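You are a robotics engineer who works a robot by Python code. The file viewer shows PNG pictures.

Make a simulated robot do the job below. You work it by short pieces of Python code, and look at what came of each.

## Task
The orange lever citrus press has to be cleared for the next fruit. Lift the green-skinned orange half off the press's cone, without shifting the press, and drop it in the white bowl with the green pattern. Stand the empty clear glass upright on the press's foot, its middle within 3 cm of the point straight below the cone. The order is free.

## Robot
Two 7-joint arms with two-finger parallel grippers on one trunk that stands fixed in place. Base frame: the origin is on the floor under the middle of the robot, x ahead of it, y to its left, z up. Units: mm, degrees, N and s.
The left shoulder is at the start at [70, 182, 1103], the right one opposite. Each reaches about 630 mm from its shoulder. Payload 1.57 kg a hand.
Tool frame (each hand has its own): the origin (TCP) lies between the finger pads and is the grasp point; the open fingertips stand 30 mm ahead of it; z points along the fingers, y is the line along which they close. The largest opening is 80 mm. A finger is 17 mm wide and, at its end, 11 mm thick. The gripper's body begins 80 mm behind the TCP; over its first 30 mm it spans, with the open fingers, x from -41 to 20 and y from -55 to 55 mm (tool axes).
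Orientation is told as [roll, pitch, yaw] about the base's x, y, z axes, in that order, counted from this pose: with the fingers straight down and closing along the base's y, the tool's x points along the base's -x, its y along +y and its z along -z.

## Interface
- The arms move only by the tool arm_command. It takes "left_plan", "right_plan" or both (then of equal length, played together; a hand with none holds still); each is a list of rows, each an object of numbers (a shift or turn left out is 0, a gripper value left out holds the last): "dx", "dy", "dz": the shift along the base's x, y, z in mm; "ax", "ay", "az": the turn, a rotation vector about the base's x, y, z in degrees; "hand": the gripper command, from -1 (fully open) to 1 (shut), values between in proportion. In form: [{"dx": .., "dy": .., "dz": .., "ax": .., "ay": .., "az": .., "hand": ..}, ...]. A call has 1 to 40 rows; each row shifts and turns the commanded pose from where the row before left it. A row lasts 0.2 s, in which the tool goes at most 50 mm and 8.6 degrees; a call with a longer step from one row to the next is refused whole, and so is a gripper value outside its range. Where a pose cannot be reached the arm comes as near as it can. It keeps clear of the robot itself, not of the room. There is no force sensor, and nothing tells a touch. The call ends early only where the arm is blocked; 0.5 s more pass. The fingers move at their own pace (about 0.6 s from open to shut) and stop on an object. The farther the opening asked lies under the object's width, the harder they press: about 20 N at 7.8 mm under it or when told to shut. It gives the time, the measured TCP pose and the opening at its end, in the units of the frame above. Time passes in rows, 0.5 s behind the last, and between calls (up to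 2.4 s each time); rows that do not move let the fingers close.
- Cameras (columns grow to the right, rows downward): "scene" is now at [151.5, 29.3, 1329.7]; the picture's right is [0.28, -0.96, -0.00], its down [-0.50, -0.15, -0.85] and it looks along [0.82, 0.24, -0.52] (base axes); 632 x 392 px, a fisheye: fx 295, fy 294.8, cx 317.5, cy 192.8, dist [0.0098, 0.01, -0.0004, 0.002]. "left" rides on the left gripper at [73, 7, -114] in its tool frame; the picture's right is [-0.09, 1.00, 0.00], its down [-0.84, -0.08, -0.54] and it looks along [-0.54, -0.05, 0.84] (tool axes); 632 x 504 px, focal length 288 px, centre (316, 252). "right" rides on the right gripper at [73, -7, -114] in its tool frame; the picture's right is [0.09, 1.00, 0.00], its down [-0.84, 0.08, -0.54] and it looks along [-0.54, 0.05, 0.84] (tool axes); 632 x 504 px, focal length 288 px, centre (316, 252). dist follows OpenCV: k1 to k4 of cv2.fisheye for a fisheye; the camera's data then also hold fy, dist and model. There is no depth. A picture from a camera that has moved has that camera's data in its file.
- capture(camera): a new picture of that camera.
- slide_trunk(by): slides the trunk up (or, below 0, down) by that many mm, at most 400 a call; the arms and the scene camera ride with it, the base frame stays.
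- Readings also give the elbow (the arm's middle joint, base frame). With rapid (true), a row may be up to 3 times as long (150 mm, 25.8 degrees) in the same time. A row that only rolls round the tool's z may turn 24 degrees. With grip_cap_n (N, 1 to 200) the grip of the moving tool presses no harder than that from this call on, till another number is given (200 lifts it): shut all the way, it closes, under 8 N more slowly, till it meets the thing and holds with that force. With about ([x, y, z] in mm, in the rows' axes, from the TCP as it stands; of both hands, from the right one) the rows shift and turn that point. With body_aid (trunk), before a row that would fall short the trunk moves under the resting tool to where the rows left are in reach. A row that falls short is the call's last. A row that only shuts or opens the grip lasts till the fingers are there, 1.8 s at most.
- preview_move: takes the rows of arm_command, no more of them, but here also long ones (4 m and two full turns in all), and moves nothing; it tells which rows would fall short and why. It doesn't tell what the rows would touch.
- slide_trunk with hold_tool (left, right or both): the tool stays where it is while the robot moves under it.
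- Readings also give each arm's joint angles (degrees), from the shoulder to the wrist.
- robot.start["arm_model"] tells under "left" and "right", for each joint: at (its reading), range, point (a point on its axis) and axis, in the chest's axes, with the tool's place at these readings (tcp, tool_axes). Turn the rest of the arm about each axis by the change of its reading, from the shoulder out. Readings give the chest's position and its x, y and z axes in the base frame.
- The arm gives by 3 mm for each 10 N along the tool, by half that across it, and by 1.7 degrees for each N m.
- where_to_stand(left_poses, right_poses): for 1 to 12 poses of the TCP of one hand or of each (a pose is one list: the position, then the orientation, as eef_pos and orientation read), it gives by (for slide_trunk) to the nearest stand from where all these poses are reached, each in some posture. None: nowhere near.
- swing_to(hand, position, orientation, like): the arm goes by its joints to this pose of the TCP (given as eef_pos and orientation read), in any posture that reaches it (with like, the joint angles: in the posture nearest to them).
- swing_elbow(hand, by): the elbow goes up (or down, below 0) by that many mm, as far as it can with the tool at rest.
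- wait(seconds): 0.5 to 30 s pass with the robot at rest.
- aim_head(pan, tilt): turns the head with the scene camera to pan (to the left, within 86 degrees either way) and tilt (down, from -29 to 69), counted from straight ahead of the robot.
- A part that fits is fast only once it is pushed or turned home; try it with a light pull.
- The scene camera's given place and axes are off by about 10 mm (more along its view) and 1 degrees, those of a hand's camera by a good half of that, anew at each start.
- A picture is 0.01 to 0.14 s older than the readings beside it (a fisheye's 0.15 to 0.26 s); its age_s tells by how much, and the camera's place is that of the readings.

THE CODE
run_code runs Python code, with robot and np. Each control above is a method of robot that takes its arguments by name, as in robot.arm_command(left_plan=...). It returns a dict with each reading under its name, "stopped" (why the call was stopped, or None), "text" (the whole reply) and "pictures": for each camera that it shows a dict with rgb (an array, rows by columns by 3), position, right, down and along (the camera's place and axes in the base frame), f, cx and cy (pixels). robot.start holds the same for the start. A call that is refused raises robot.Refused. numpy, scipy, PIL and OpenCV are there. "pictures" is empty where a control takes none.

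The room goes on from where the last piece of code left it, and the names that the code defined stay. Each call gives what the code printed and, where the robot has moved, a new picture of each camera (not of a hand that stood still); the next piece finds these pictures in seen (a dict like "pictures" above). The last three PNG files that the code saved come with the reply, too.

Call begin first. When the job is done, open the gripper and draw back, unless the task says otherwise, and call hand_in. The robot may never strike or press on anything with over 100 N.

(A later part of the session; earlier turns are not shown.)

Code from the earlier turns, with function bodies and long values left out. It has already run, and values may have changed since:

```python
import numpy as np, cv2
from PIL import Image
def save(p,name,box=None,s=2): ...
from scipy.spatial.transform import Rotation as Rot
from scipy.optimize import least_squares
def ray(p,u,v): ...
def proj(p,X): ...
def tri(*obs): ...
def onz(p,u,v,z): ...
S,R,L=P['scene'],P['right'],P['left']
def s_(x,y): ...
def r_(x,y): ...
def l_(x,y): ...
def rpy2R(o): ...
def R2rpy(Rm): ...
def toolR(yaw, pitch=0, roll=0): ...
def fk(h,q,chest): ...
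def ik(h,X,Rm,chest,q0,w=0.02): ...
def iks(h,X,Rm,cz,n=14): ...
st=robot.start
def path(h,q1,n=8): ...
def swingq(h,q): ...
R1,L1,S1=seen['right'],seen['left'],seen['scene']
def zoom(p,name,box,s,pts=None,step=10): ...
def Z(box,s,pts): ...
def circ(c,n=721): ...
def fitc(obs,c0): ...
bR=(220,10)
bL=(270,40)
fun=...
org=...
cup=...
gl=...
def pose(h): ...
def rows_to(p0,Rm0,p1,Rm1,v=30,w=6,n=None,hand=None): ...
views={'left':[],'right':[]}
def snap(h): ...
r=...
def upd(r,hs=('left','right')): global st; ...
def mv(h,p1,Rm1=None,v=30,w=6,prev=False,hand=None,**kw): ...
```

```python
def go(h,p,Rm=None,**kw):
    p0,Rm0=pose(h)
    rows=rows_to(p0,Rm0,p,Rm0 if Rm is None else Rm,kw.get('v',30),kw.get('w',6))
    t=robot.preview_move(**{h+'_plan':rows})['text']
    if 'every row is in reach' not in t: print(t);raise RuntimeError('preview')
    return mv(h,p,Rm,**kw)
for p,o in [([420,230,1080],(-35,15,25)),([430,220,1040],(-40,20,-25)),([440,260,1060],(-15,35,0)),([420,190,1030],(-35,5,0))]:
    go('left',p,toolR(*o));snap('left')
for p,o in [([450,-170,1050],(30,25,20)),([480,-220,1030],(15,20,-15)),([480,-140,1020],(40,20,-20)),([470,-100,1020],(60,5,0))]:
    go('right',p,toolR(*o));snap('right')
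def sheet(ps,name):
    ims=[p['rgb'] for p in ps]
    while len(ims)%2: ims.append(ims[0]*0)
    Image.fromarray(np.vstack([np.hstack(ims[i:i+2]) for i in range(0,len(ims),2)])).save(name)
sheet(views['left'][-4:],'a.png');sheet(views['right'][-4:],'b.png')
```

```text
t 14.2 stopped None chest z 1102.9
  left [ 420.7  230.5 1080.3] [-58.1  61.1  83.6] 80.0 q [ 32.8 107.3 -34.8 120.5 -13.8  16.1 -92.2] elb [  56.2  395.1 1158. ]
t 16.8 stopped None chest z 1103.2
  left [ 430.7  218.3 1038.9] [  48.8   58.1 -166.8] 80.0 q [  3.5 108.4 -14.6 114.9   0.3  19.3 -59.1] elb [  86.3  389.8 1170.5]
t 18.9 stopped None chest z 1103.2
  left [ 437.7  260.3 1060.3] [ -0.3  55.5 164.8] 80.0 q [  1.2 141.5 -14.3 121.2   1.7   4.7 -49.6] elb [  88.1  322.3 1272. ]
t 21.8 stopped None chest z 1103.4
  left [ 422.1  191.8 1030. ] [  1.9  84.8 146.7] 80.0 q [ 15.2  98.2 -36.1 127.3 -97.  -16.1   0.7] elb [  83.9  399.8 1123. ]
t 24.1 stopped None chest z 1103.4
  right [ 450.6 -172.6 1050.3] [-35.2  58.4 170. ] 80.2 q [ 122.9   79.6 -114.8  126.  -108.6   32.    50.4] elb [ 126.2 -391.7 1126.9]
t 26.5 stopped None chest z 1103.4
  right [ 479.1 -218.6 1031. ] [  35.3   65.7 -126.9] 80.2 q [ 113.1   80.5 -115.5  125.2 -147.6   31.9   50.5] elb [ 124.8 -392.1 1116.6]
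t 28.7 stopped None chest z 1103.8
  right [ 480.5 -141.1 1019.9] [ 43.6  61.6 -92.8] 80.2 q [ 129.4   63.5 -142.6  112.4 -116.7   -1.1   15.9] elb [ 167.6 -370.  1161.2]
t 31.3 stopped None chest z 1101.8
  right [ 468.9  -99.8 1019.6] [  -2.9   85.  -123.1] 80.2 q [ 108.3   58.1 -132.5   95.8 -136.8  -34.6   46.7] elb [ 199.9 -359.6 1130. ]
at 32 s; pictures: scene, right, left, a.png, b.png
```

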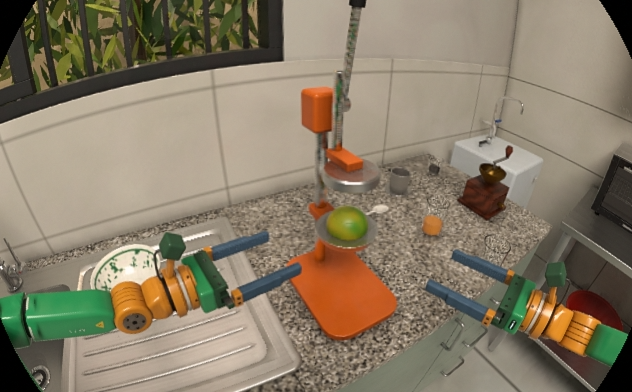

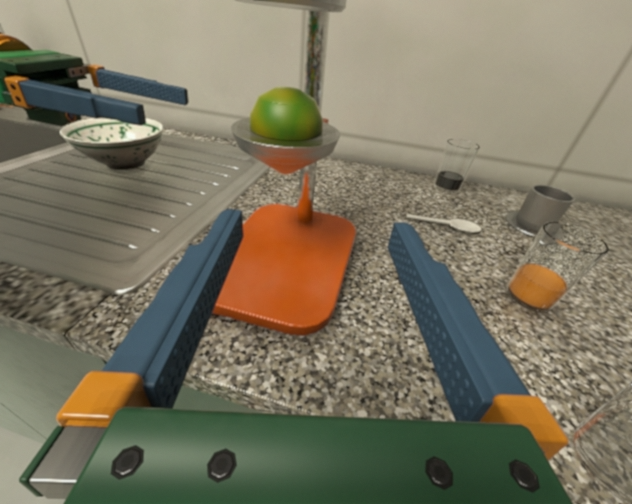

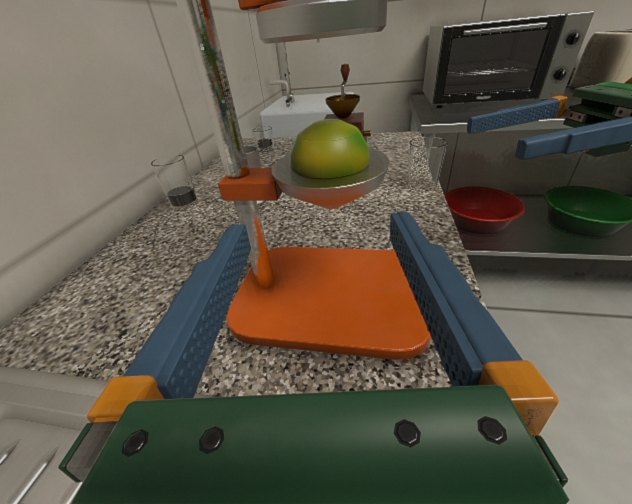

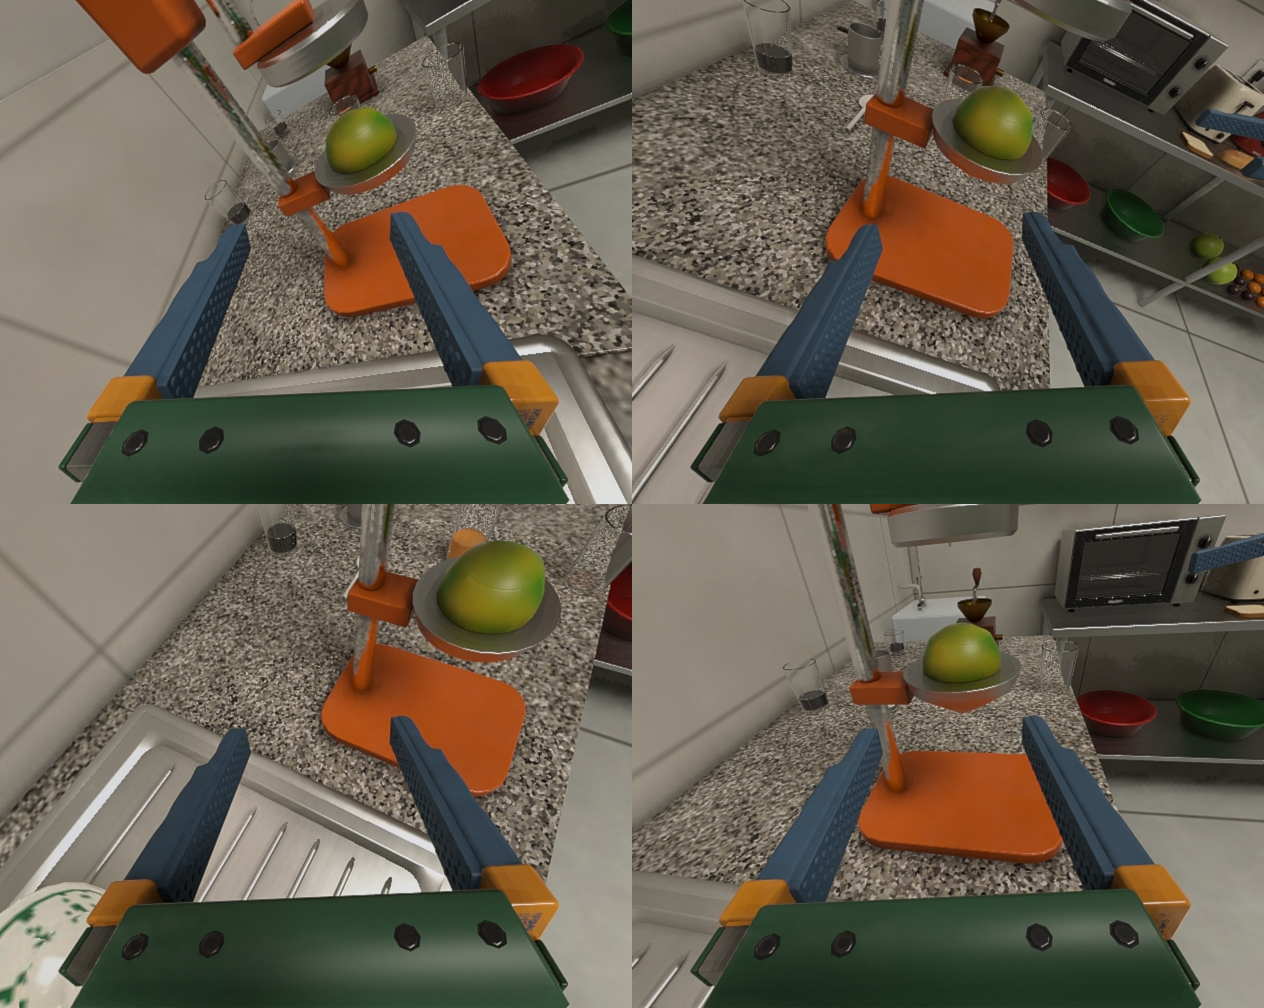

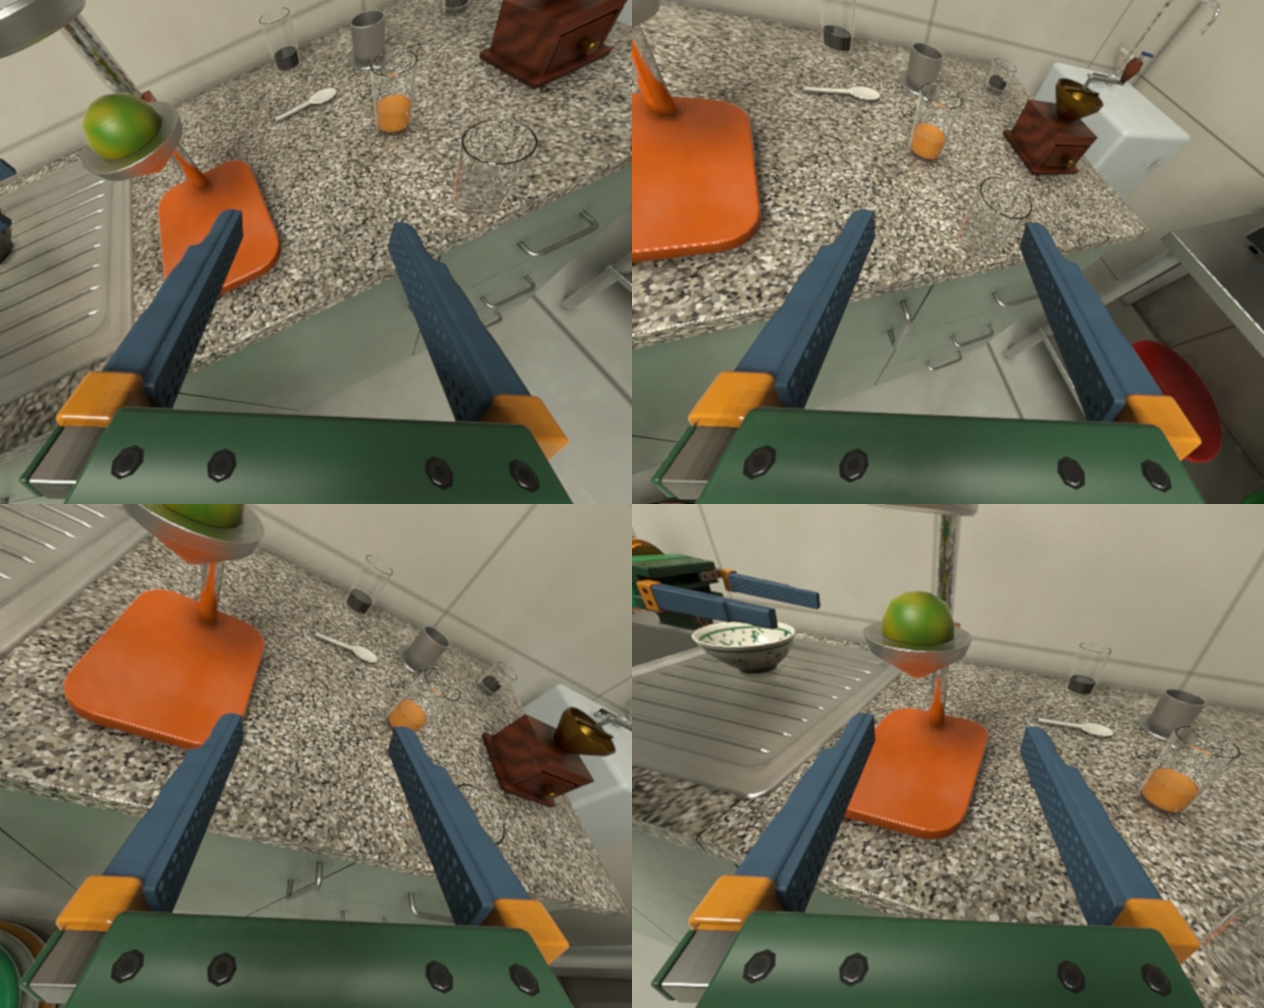

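```python
X0,Y0,W,H=300,-450,700,900
def ortho(p,z):
    xs,ys=np.meshgrid(np.arange(W)+X0,np.arange(H)+Y0)
    Pw=np.stack([xs,ys,xs*0+z],-1).reshape(-1,3).astype(float)
    uv=proj(p,Pw).reshape(H,W,2).astype(np.float32)
    zz=((Pw-p['position'])@p['along']).reshape(H,W)
    ok=(zz>20)&(uv[...,0]>2)&(uv[...,0]<629)&(uv[...,1]>2)&(uv[...,1]<385)&(xs+ys>410)
    im=cv2.remap(p['rgb'],uv[...,0],uv[...,1],cv2.INTER_LINEAR)
    hsv=cv2.cvtColor(cv2.GaussianBlur(im,(0,0),2),cv2.COLOR_RGB2HSV)
    ok&=hsv[...,1]<80
    g=cv2.cvtColor(im,cv2.COLOR_RGB2GRAY).astype(np.float32)
    g=cv2.GaussianBlur(g,(0,0),1.2)-cv2.GaussianBlur(g,(0,0),5)
    return g,ok,im
allv=[('left',p) for p in views['left']]+[('right',p) for p in views['right']]
def matches(ps,z,rad=26,hw=20):
    O=[ortho(p,z) for p in ps];M=[]
    for i in range(len(ps)):
        for j in range(i+1,len(ps)):
            gi,oi,_=O[i];gj,oj,_=O[j];m=[]
            for y in range(hw+rad,H-hw-rad,30):
                for x in range(hw+rad,W-hw-rad,30):
                    if oi[y-hw:y+hw,x-hw:x+hw].mean()<.98 or oj[y-hw:y+hw,x-hw:x+hw].mean()<.9: continue
                    T=gi[y-hw:y+hw+1,x-hw:x+hw+1]
                    if T.std()<6: continue
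                    c=cv2.matchTemplate(gj[y-hw-rad:y+hw+rad+1,x-hw-rad:x+hw+rad+1],T,cv2.TM_CCOEFF_NORMED)
                    _,mx,_,(a,b)=cv2.minMaxLoc(c)
                    if mx<.6 or min(a,b)<1 or max(a,b)>2*rad-1: continue
                    da=.5*(c[b,a-1]-c[b,a+1])/(c[b,a-1]-2*mx+c[b,a+1]);db=.5*(c[b-1,a]-c[b+1,a])/(c[b-1,a]-2*mx+c[b+1,a])
                    m.append(np.r_[proj(ps[i],[x+X0,y+Y0,z])[0],proj(ps[j],[x+X0+a+da-rad,y+Y0+b+db-rad,z])[0]])
            if len(m)>=3: M.append((i,j,np.array(m)))
    return M
def corr(p,x,dx=np.zeros(6)):
    A=np.stack([p['right'],p['down'],p['along']],1)
    u,s,vt=np.linalg.svd(A);A=u@vt
    B=A@Rot.from_rotvec(np.radians(x[3:]+dx[3:])).as_matrix()
    q=dict(p);q.update(position=p['position']+A@(x[:3]+dx[:3]),right=B[:,0],down=B[:,1],along=B[:,2]);return q
def onzv(p,uv,z):
    d=((uv[:,:1]-p['cx'])*p['right']+(uv[:,1:]-p['cy'])*p['down'])/p['f']+p['along']
    return p['position']+d*((z-p['position'][2])/d[:,2:])
def cams(x): return [corr(p,x[:6] if h=='left' else x[6:12],x[13+6*i:19+6*i]) for i,(h,p) in enumerate(allv)]
def solve(M,x0):
    def f(x):
        C=cams(x);r=[]
        for i,j,m in M:
            r.append((onzv(C[i],m[:,:2],x[12])-onzv(C[j],m[:,2:],x[12]))[:,:2].ravel()/1.0)
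        r.append(x[:12]/np.array([4,4,4,.6,.6,.6]*2))
        r.append(x[13:]/np.array([.4,.4,.4,.1,.1,.1]*len(allv)))
        return np.concatenate(r)
    s=least_squares(f,x0,loss='soft_l1',max_nfev=30);return s
x=np.zeros(13+6*len(allv));x[12]=848
for it in range(2):
    M=matches(cams(x),x[12],rad=26 if it==0 else 8)
    print([(i,j,len(m)) for i,j,m in M])
    s=solve(M,x);x=s.x
    with np.printoptions(precision=2): print(x[:13],np.median(np.abs(s.fun)),'\n',x[13:].reshape(-1,6).std(0))
```

```text
[(0, 1, 21), (0, 2, 21), (0, 3, 46), (0, 4, 27), (0, 5, 32), (0, 6, 7), (0, 7, 49), (0, 8, 67), (0, 9, 84), (0, 10, 56), (0, 11, 80), (0, 12, 69), (1, 2, 117), (1, 3, 76), (1, 4, 90), (1, 5, 99), (1, 6, 76), (1, 7, 11), (1, 8, 13), (1, 9, 39), (1, 10, 39), (1, 11, 37), (1, 12, 17), (2, 3, 130), (2, 4, 111), (2, 5, 148), (2, 6, 99), (2, 7, 28), (2, 8, 26), (2, 9, 51), (2, 10, 45), (2, 11, 49), (2, 12, 30), (3, 4, 76), (3, 5, 92), (3, 6, 74), (3, 7, 21), (3, 8, 28), (3, 9, 36), (3, 10, 32), (3, 11, 40), (3, 12, 31), (4, 5, 109), (4, 6, 69), (4, 7, 21), (4, 8, 39), (4, 9, 60), (4, 10, 65), (4, 11, 68), (4, 12, 48), (5, 6, 81), (5, 7, 22), (5, 8, 32), (5, 9, 57), (5, 10, 57), (5, 11, 62), (5, 12, 43), (6, 7, 8), (6, 8, 12), (6, 9, 32), (6, 10, 50), (6, 11, 33), (6, 12, 16), (7, 8, 25), (7, 9, 61), (7, 10, 50), (7, 11, 48), (7, 12, 30), (8, 9, 106), (8, 10, 94), (8, 11, 84), (8, 12, 76), (9, 10, 177), (9, 11, 177), (9, 12, 136), (10, 11, 171), (10, 12, 121), (11, 12, 126)]
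[  0.86  -1.1   -3.11   1.07  -0.28  -0.58  -0.04  -4.13   2.46  -0.39  -0.15   0.23 840.16] 0.12178732550500371 
 [0.67 0.37 0.87 0.08 0.07 0.04]
[(0, 1, 88), (0, 2, 145), (0, 3, 113), (0, 4, 92), (0, 5, 118), (0, 6, 84), (0, 7, 44), (0, 8, 66), (0, 9, 91), (0, 10, 74), (0, 11, 83), (0, 12, 72), (1, 2, 119), (1, 3, 77), (1, 4, 86), (1, 5, 109), (1, 6, 83), (1, 7, 25), (1, 8, 62), (1, 9, 95), (1, 10, 85), (1, 11, 88), (1, 12, 59), (2, 3, 145), (2, 4, 112), (2, 5, 162), (2, 6, 116), (2, 7, 44), (2, 8, 92), (2, 9, 138), (2, 10, 125), (2, 11, 128), (2, 12, 89), (3, 4, 79), (3, 5, 96), (3, 6, 71), (3, 7, 46), (3, 8, 57), (3, 9, 83), (3, 10, 72), (3, 11, 84), (3, 12, 56), (4, 5, 116), (4, 6, 70), (4, 7, 25), (4, 8, 84), (4, 9, 100), (4, 10, 86), (4, 11, 100), (4, 12, 83), (5, 6, 92), (5, 7, 32), (5, 8, 91), (5, 9, 122), (5, 10, 100), (5, 11, 105), (5, 12, 88), (6, 7, 30), (6, 8, 54), (6, 9, 93), (6, 10, 97), (6, 11, 87), (6, 12, 61), (7, 8, 31), (7, 9, 70), (7, 10, 57), (7, 11, 57), (7, 12, 34), (8, 9, 121), (8, 10, 102), (8, 11, 98), (8, 12, 89), (9, 10, 180), (9, 11, 185), (9, 12, 141), (10, 11, 178), (10, 12, 130), (11, 12, 136)]
[  0.7   -1.06  -4.33   1.06  -0.36  -0.57  -0.06  -4.32   2.27  -0.36  -0.11   0.25 839.82] 0.09305126329229552 
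 [0.55 0.44 0.81 0.07 0.05 0.04]
at 32 s; pictures: none, as the robot has not moved
```

```python
CAL={'left':x[:6].copy(),'right':x[6:12].copy()}
C=cams(x);CL=C[:7];CR=C[7:]
def rep(obs):
    out=[]
    for p,pts in obs:
        k=[i for i,(h,q) in enumerate(allv) if q is p][0];out.append((C[k],pts))
    return out
print('funnel',fitc(rep(fun),[538,88,1020,50]))
print('orange',fitc(rep(org),[538,88,1020,35]))
print('cup',fitc(rep(cup),[538,88,1120,50]))
print('glass',fitc(rep(gl),[640,-241,960,30]))
print('top',tri((CR[1],*Z(bR,6,[(405,663)])[0]),(CL[1],*Z(bL,6,[(605,662)])[0])))
print('block corner',tri((CR[1],*Z(bR,6,[(325,195)])[0]),(CL[1],*Z(bL,6,[(668,210)])[0])))
def fingerpts(h,w=80):
    p,Rm=pose(h);pts=[]
    for sy in(-1,1):
        for xx in(-8.5,8.5):
            for zz in np.arange(-30,31,5): pts.append([xx,sy*w/2,zz])
    return p+np.array(pts)@Rm.T
zoom(CL[-1],'a.png',(200,100,460,320),4,np.vstack([fingerpts('left'),circ(fitc(rep(fun),[538,88,1020,50])[0],60),circ(fitc(rep(org),[538,88,1020,35])[0],50)]))
zoom(CR[-1],'b.png',(200,70,460,320),4,np.vstack([fingerpts('right'),circ(fitc(rep(fun),[538,88,1020,50])[0],60),circ(fitc(rep(org),[538,88,1020,35])[0],50)]))
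zoom(CR[2],'c.png',(420,90,570,230),6,circ(fitc(rep(gl),[640,-241,960,30])[0],40))
```

```text
funnel (array([ 544.1,   92.7, 1019.3,   54.3]), np.float64(0.45753880714258677))
orange (array([ 543.8,   91.9, 1020.1,   36.1]), np.float64(0.3724630326444494))
cup (array([ 543.9,   92.8, 1115.8,   46.1]), np.float64(0.5662263225959857))
glass (array([ 684.7, -249.1,  931.3,   33.3]), np.float64(0.22250815998669463))
top (array([ 542.5,   91.2, 1059.5]), array([0.4, 0.4]))
block corner (array([ 527.9,   95.6, 1135.1]), array([0.4, 0.4]))
at 32 s; pictures: a.png, b.png, c.png
```

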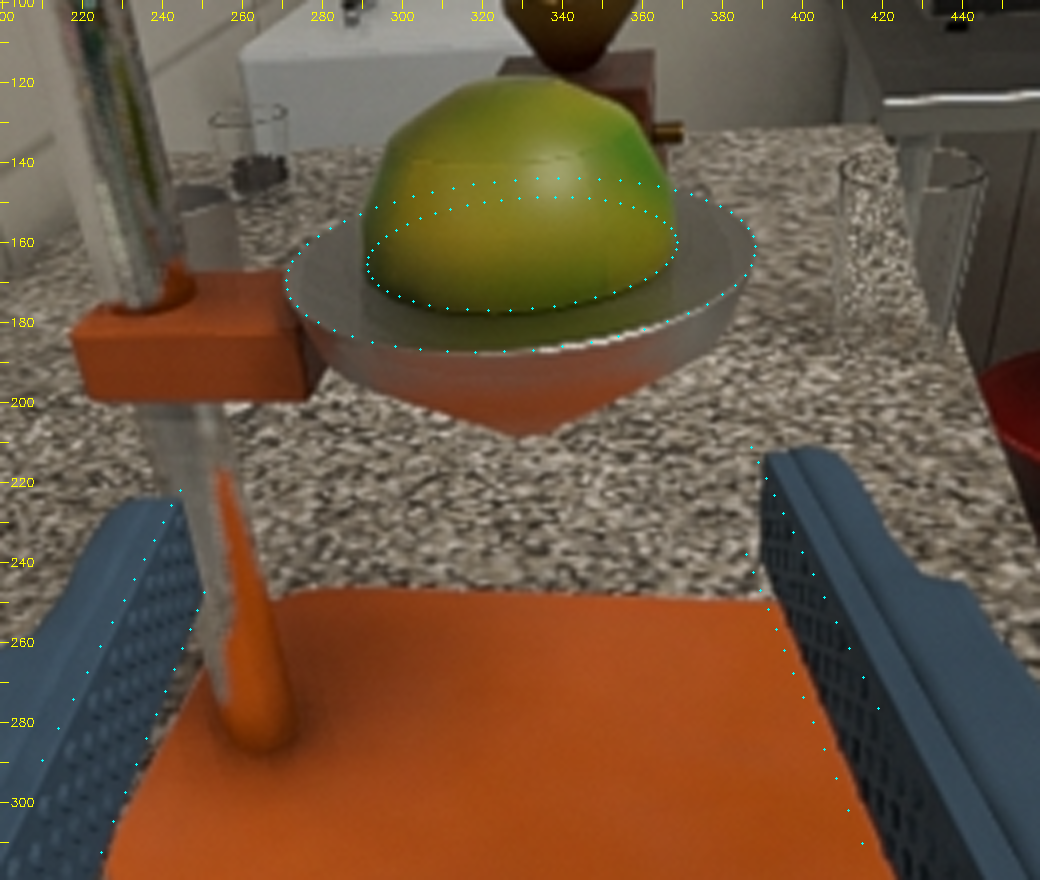

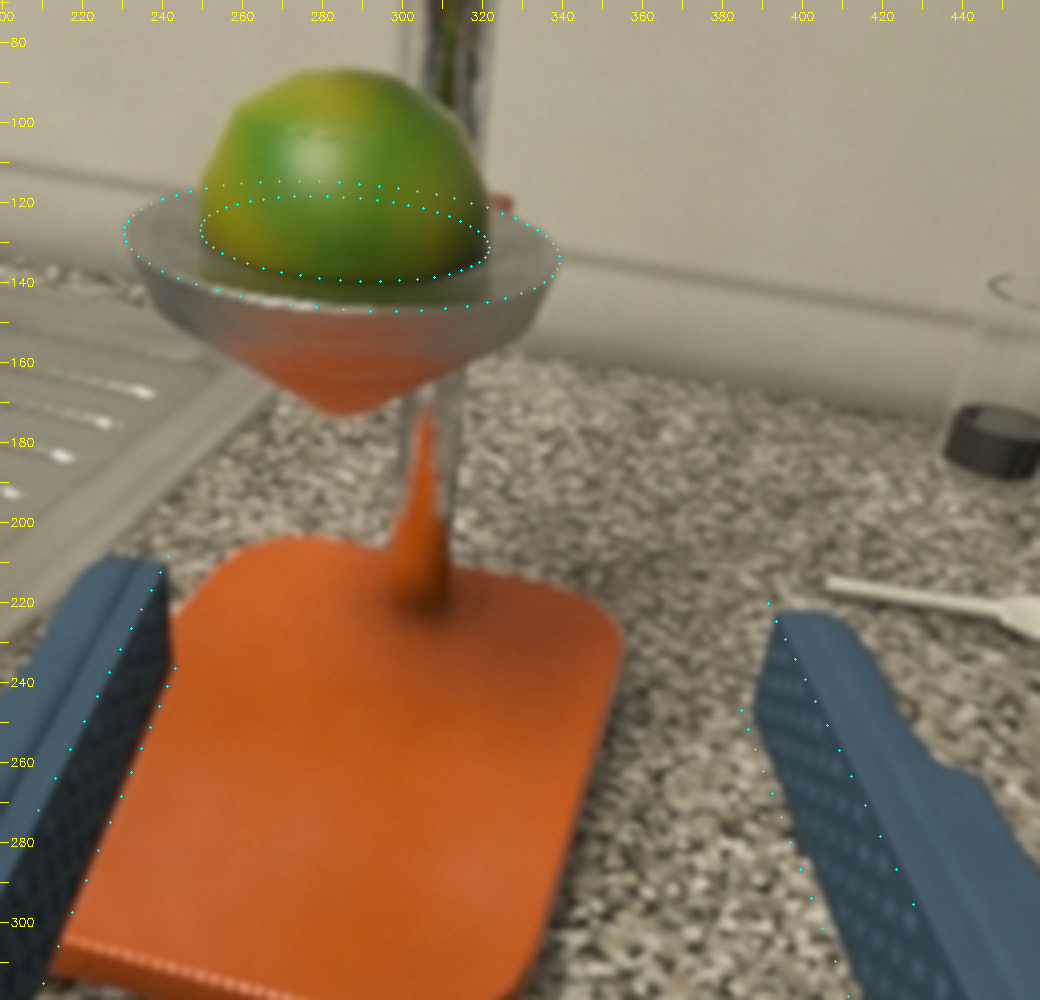

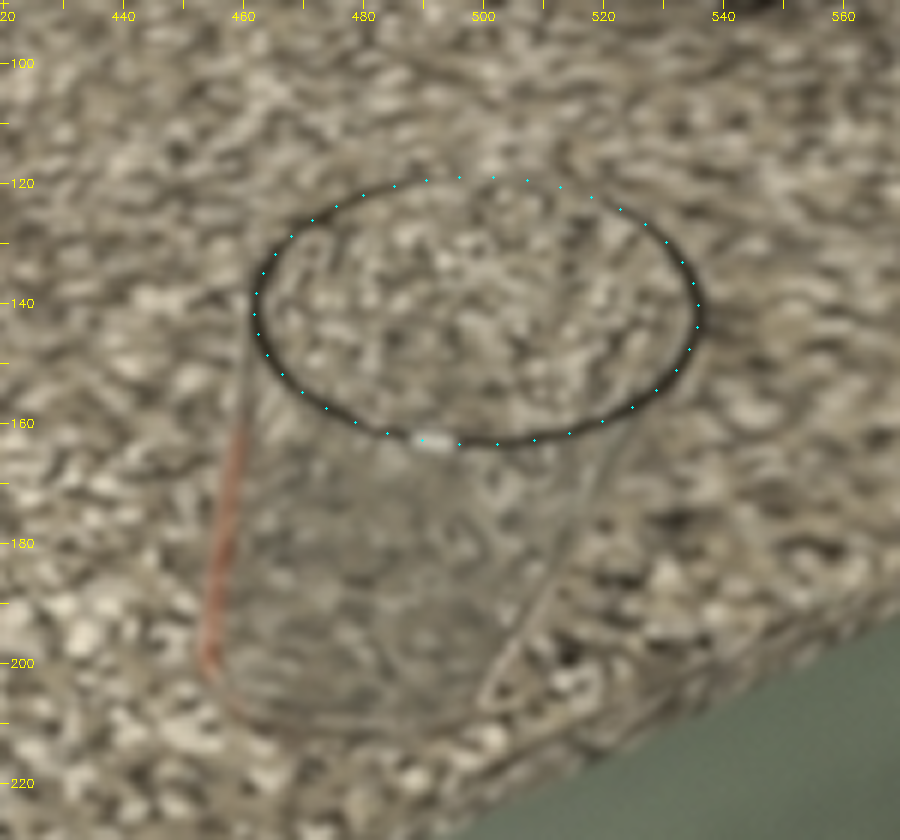

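```python
OC=np.array([543.9,92.1,1032.5])
RG=toolR(-25,2)
def csnap(h):
    p=snap(h);return corr(p,CAL[h])
go('left',OC-RG[:,2]*85+[0,0,1],RG,v=15,w=3)
c=csnap('left');upd(robot.wait(seconds=.5),('left',))
p,Rm=pose('left');print('orange in tool',Rm.T@(OC-p),'axes',Rm.T*100)
FUN=[544.1,92.7,1019.3,54.3];ORG=[543.8,91.9,1020.1,36.1]
zoom(c,'a.png',(190,90,460,320),4,np.vstack([fingerpts('left'),circ(FUN,60),circ(ORG,50)]))
```

```text
t 33.6 stopped None chest z 1101.8
  left [ 464.4  125.1 1037.1] [ -9.   88.1 146.1] 80.0 q [  41.4   66.1  -52.7  131.9   -7.8  -34.6 -102.6] elb [ 150.1  372.5 1033.1]
t 34.6 stopped None chest z 1101.8
  left [ 464.7  125.4 1037. ] [ -8.3  88.2 146.9] 80.0 q [  41.4   66.2  -52.7  131.8   -7.8  -34.5 -102.5] elb [ 150.1  372.5 1033.1]
orange in tool [-1.8 -3.  86. ] axes [[  2.6  -1.7 100. ]
 [-42.  -90.8  -0.5]
 [ 90.7 -41.9  -3.1]]
at 35 s; pictures: scene, left, a.png
```

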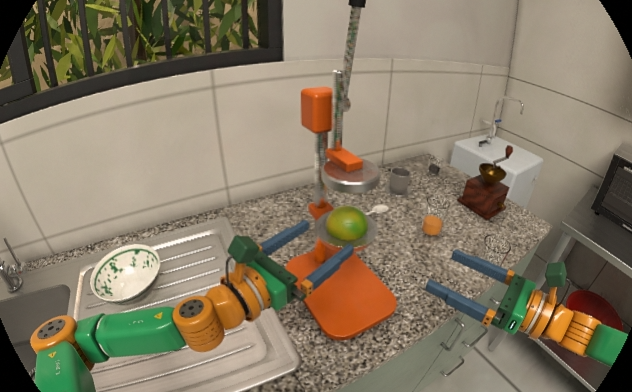

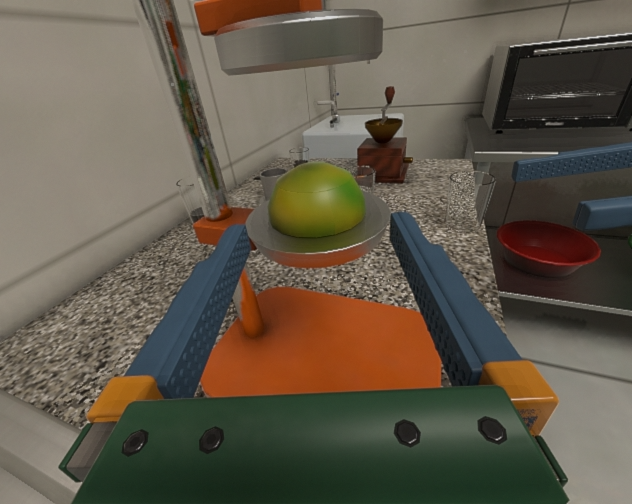

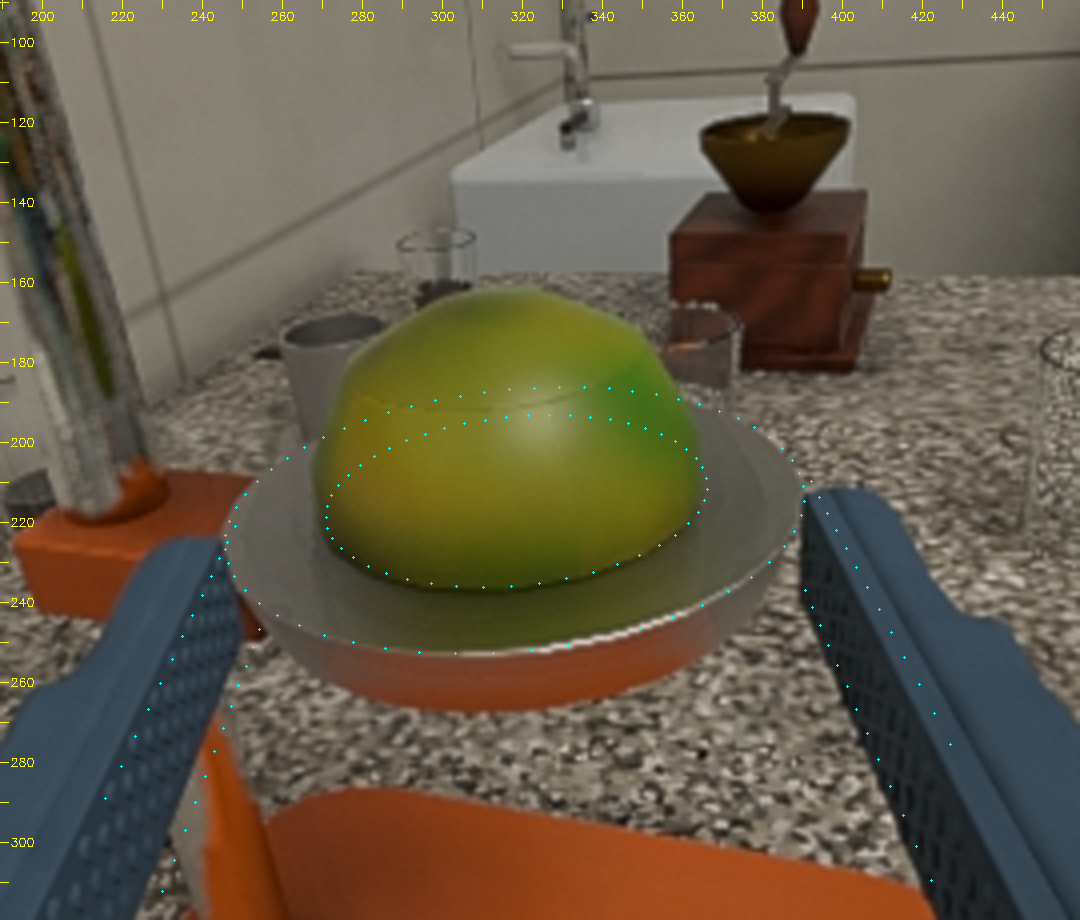

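```python
def look(h,extra,name='a.png',box=(170,90,480,380),s=3.5,w=80):
    c=csnap(h)
    # tool pose belonging to this picture
    raw=views[h][-1]
    A=np.stack([raw['right'],raw['down'],raw['along']],1)
    zoom(c,name,box,s,extra);return c
go('left',OC-RG[:,2]*78+[0,0,1],RG,v=5,w=3)
go('left',OC-RG[:,2]*45+[0,0,1],RG,v=8,w=3)
p,Rm=pose('left');print('orange in tool',Rm.T@(OC-p))
c=look('left',np.vstack([fingerpts('left'),circ(FUN,60),circ(ORG,50)]))
cr=csnap('right');zoom(cr,'b.png',(150,60,380,200),5,np.vstack([fingerpts('left'),circ(FUN,60)]))
```

```text
t 35.2 stopped None chest z 1102.5
  left [ 475.   126.1 1035.8] [ -7.4  88.1 147.7] 80.0 q [  43.    64.6  -53.4  129.    -6.6  -33.2 -103.7] elb [ 152.8  371.3 1028.7]
t 36.6 stopped None chest z 1102.5
  left [ 504.2  111.4 1035.5] [  2.   87.7 157. ] 80.0 q [  49.4   56.7  -57.2  120.5   -2.6  -32.8 -108.6] elb [ 181.7  352.1 1023.4]
orange in tool [-1.2  0.7 44.2]
at 38 s; pictures: scene, left, a.png, b.png
```

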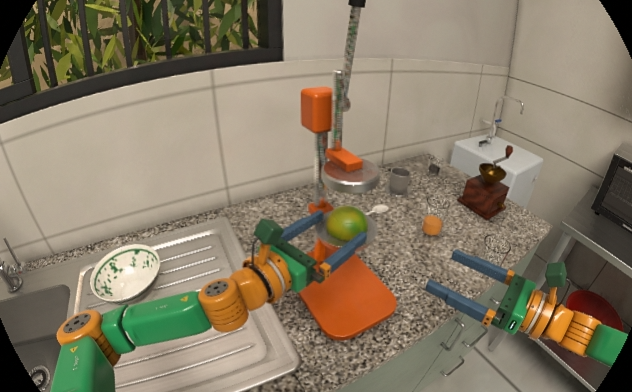

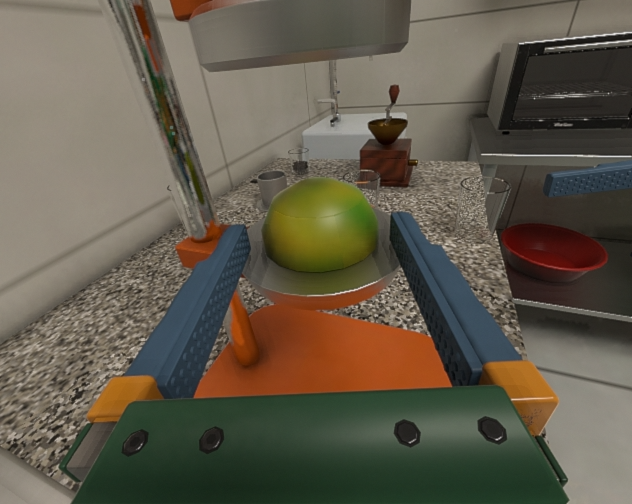

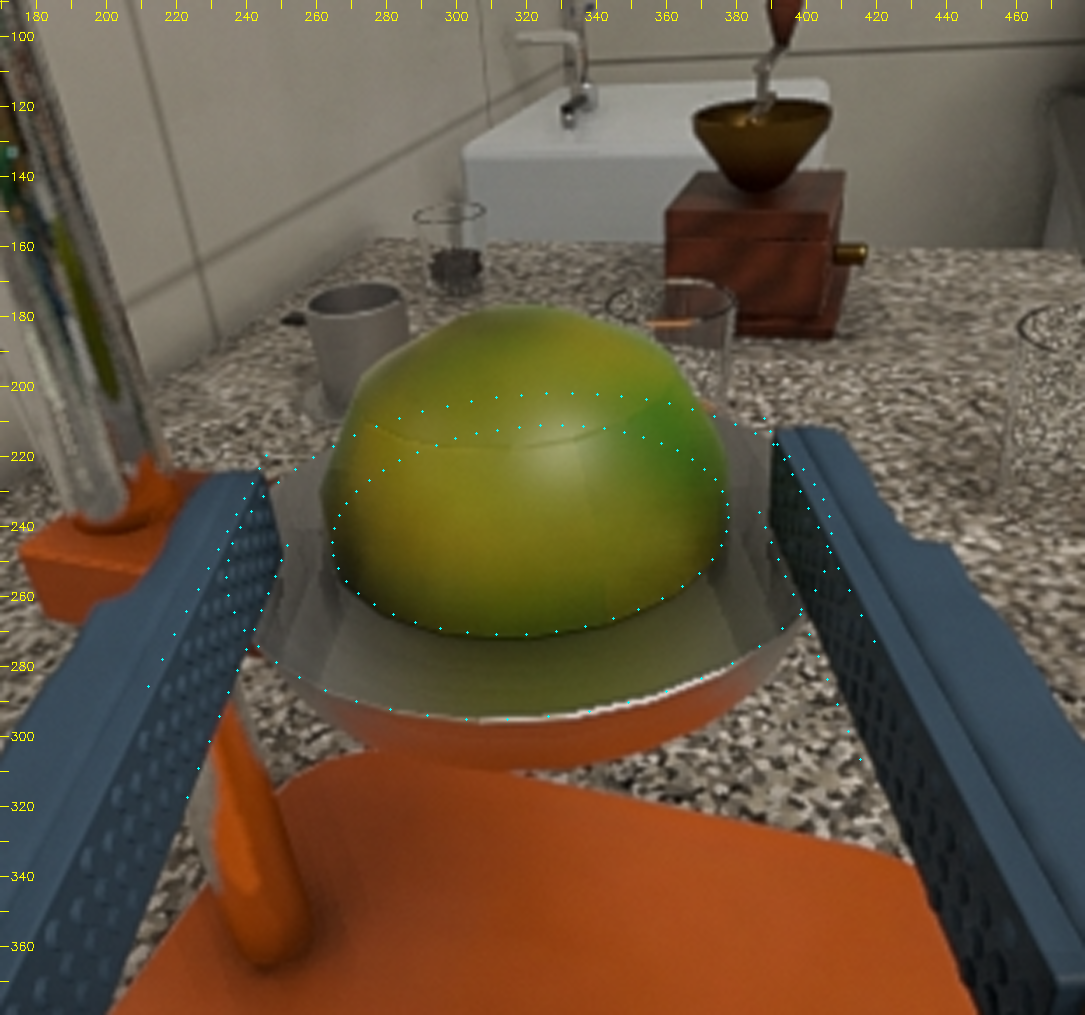

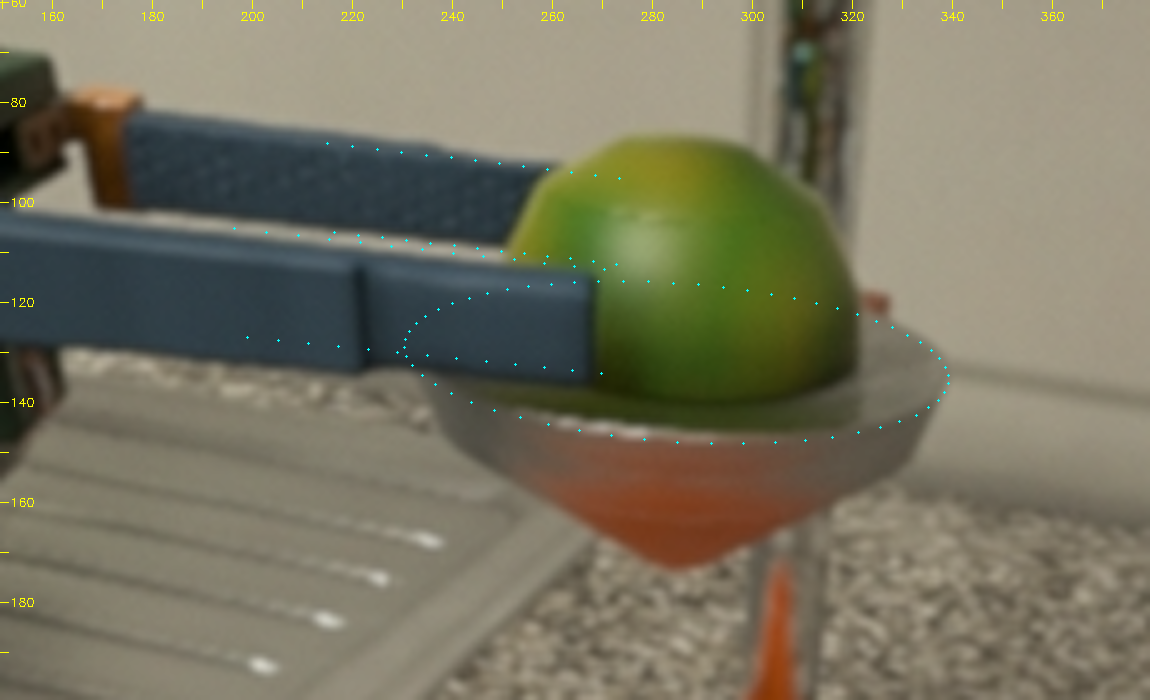

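```python
go('left',OC-RG[:,2]*3+[0,0,-1],RG,v=7,w=3)
p,Rm=pose('left');print('orange in tool',Rm.T@(OC-p))
c=look('left',np.vstack([fingerpts('left'),circ(FUN,60),circ(ORG,50)]))
cr=csnap('right');zoom(cr,'b.png',(150,60,380,200),5,np.vstack([fingerpts('left'),circ(FUN,60)]))
```

```text
t 39.1 stopped None chest z 1102.5
  left [ 539.1   92.5 1032.1] [  6.5  88.3 161.8] 80.0 q [  54.    46.9  -59.8  107.9   -2.7  -29.7 -111.1] elb [ 208.5  329.9 1015.2]
orange in tool [ 0.5 -1.6  4.5]
at 40 s; pictures: scene, left, a.png, b.png
```

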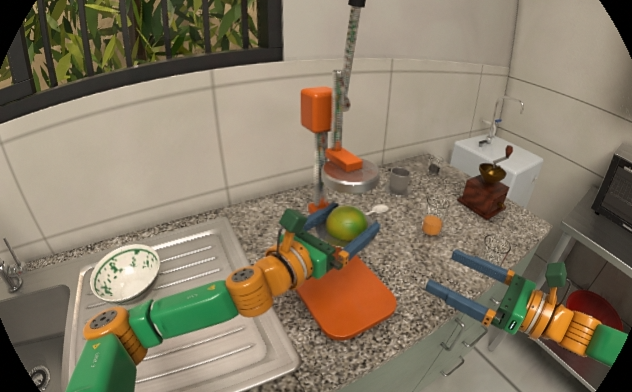

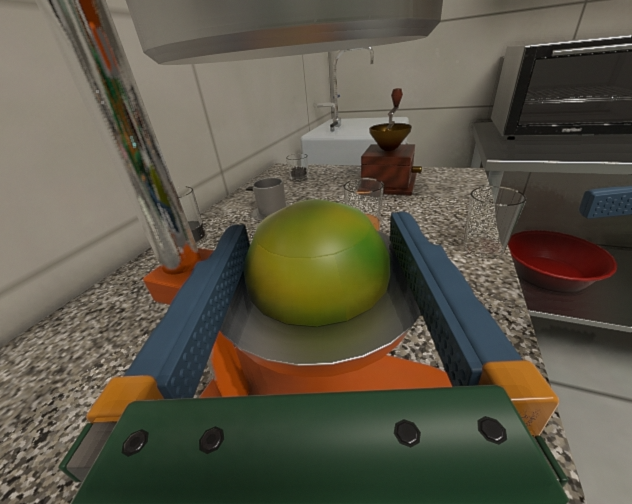

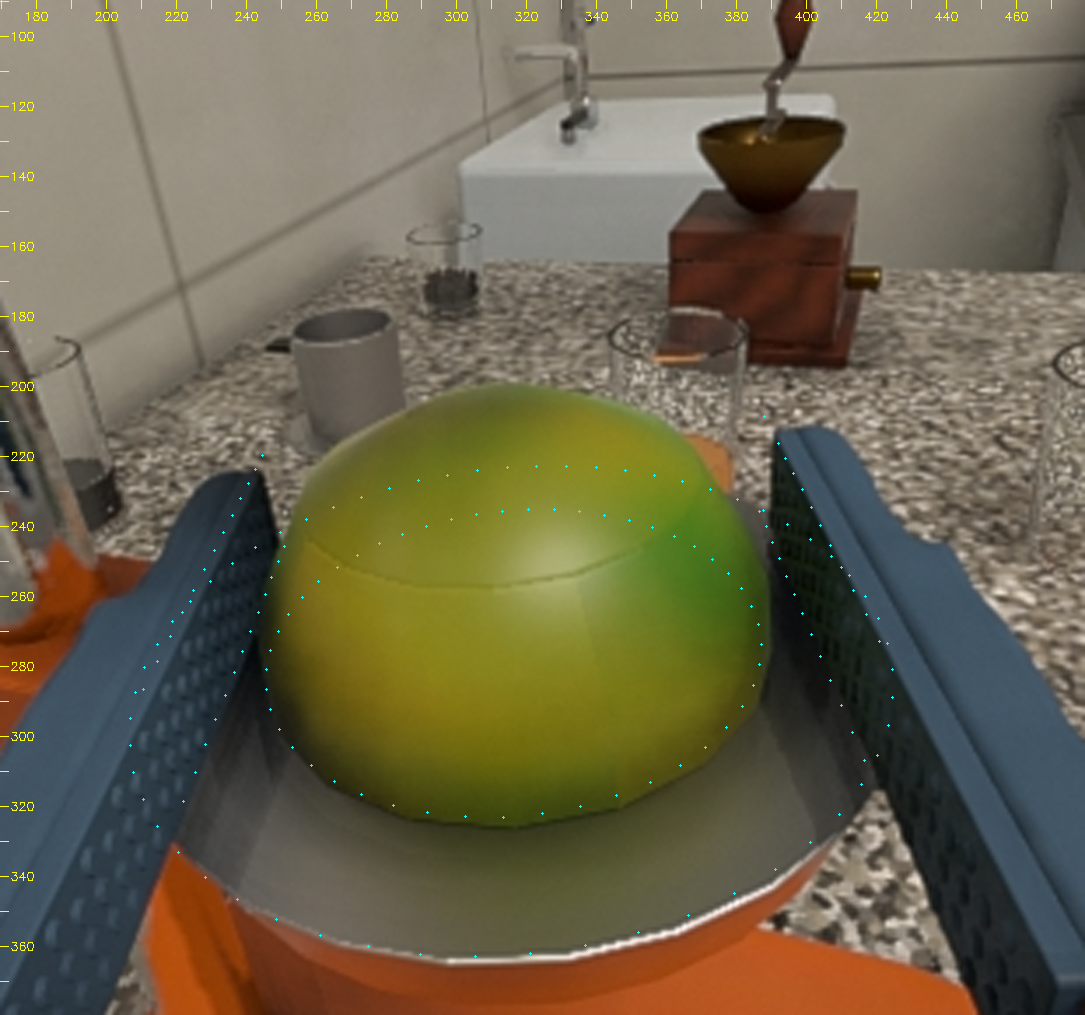

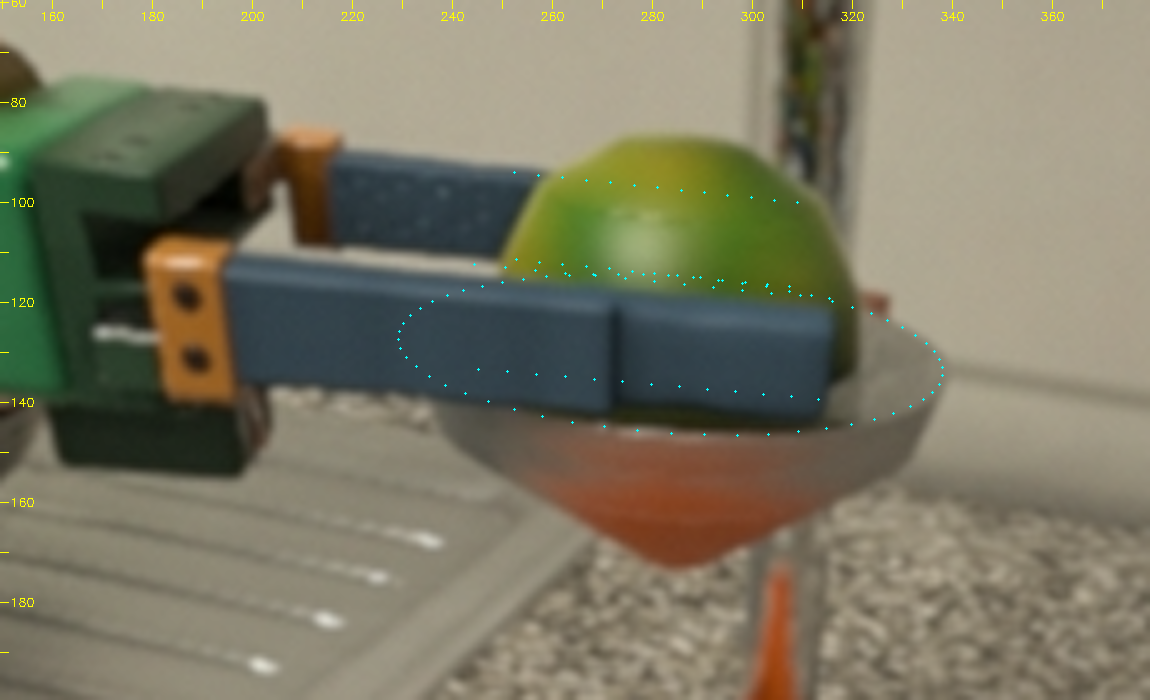

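```python
upd(robot.arm_command(left_plan=[dict(dx=1.2,dy=1.1,dz=-.5)]),('left',))
upd(robot.arm_command(left_plan=[dict(hand=1)],grip_cap_n=12),('left',))
upd(robot.arm_command(left_plan=[dict(dz=3)]*5),('left',))
c=look('left',np.vstack([circ(FUN,60),circ(ORG,50)]))
cr=csnap('right');zoom(cr,'b.png',(150,20,380,200),5,np.vstack([circ(FUN,60)]))
```

```text
t 40.5 stopped None chest z 1102.5
  left [ 541.1   93.4 1031. ] [  6.7  88.3 161.9] 80.0 q [  54.    46.9  -59.8  107.6   -2.7  -29.4 -111.1] elb [ 208.5  329.9 1015.2]
t 41.5 stopped None chest z 1102.5
  left [ 541.4   94.2 1031.2] [  6.8  88.2 162. ] 72.8 q [  54.4   46.9  -60.1  107.5   -2.2  -29.5 -111.3] elb [ 210.2  326.3 1017.1]
t 43.0 stopped None chest z 1102.5
  left [ 541.8   95.1 1046.4] [  6.7  88.2 162. ] 72.8 q [  58.2   48.   -61.4  108.5    1.7  -30.8 -112.4] elb [ 208.8  331.7 1025.2]
at 44 s; pictures: scene, left, a.png, b.png
```

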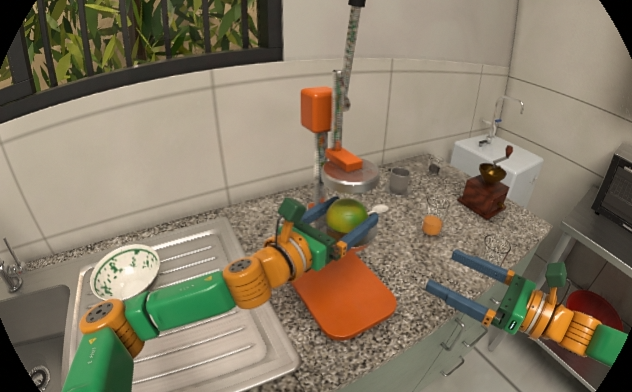

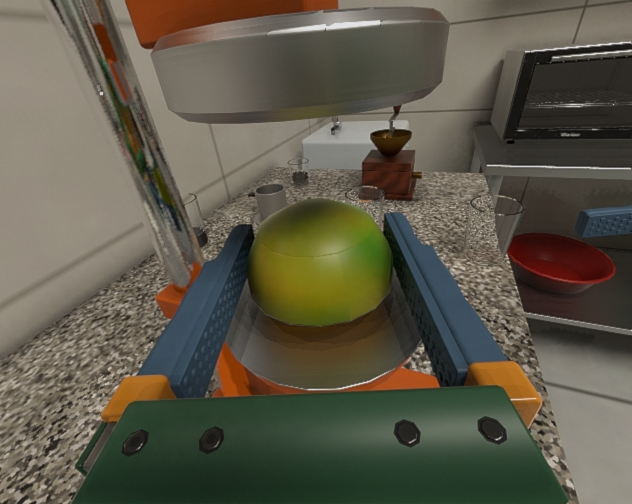

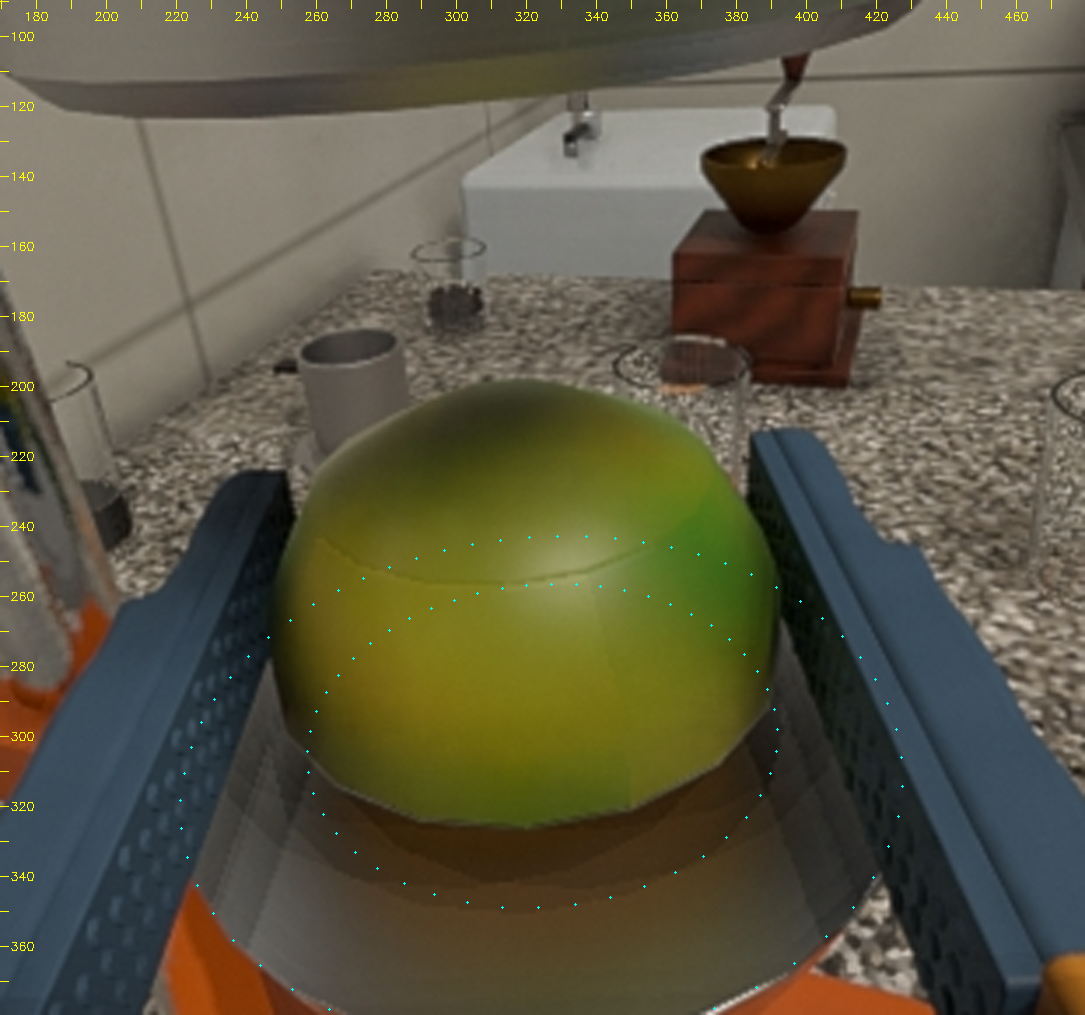

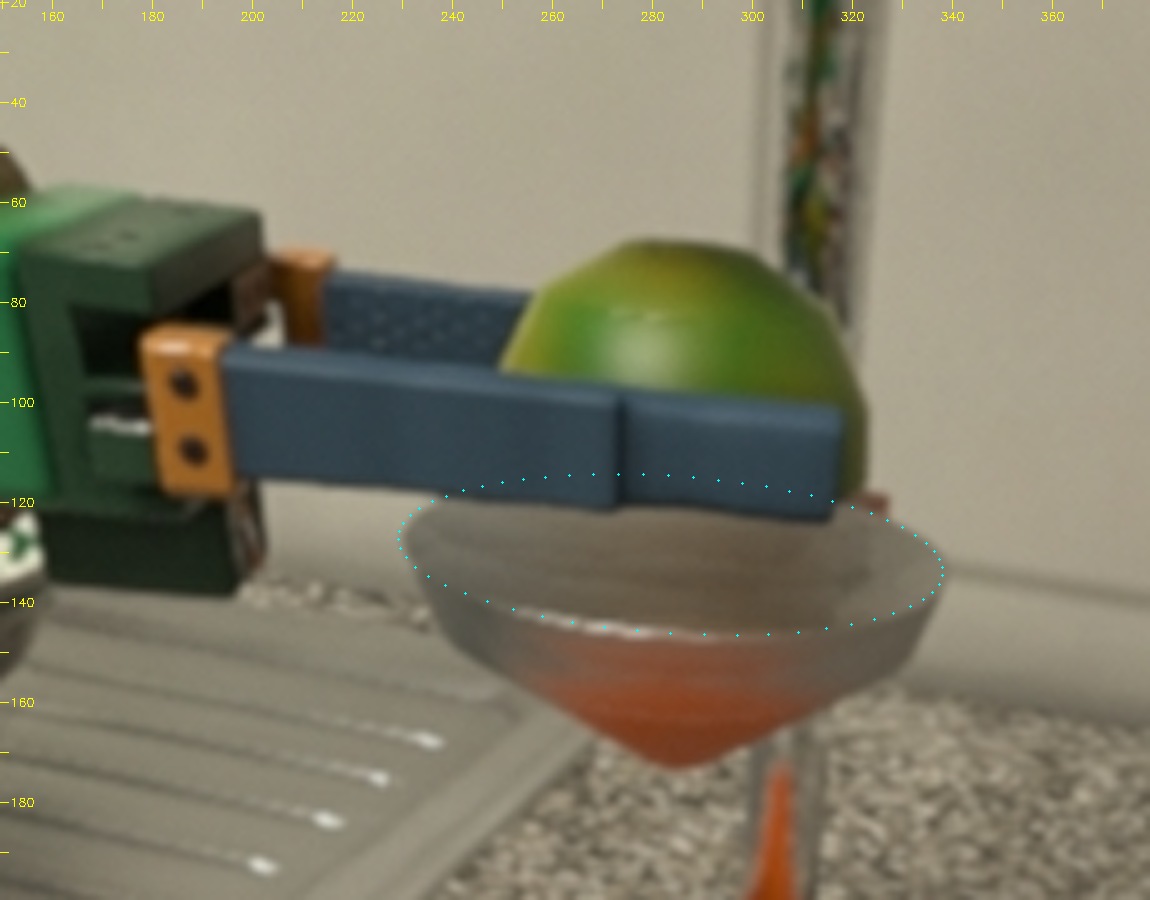

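```python
upd(robot.arm_command(left_plan=[dict(dz=26/6,dx=-.05,dy=-.2)]*6),('left',))
cr=csnap('right');zoom(cr,'b.png',(150,0,380,200),5,np.vstack([circ(FUN,60),circ([543.9,92.8,1115.8,46.1],40),[[544,92.5,z] for z in range(970,1120,10)]]))
```

```text
t 45.4 stopped None chest z 1101.6
  left [ 539.8   94.  1072.6] [  7.5  88.  162.6] 72.8 q [  64.7   49.1  -63.3  110.     8.7  -33.5 -114.5] elb [ 217.3  334.4 1041.9]
at 46 s; pictures: scene, left, b.png
```

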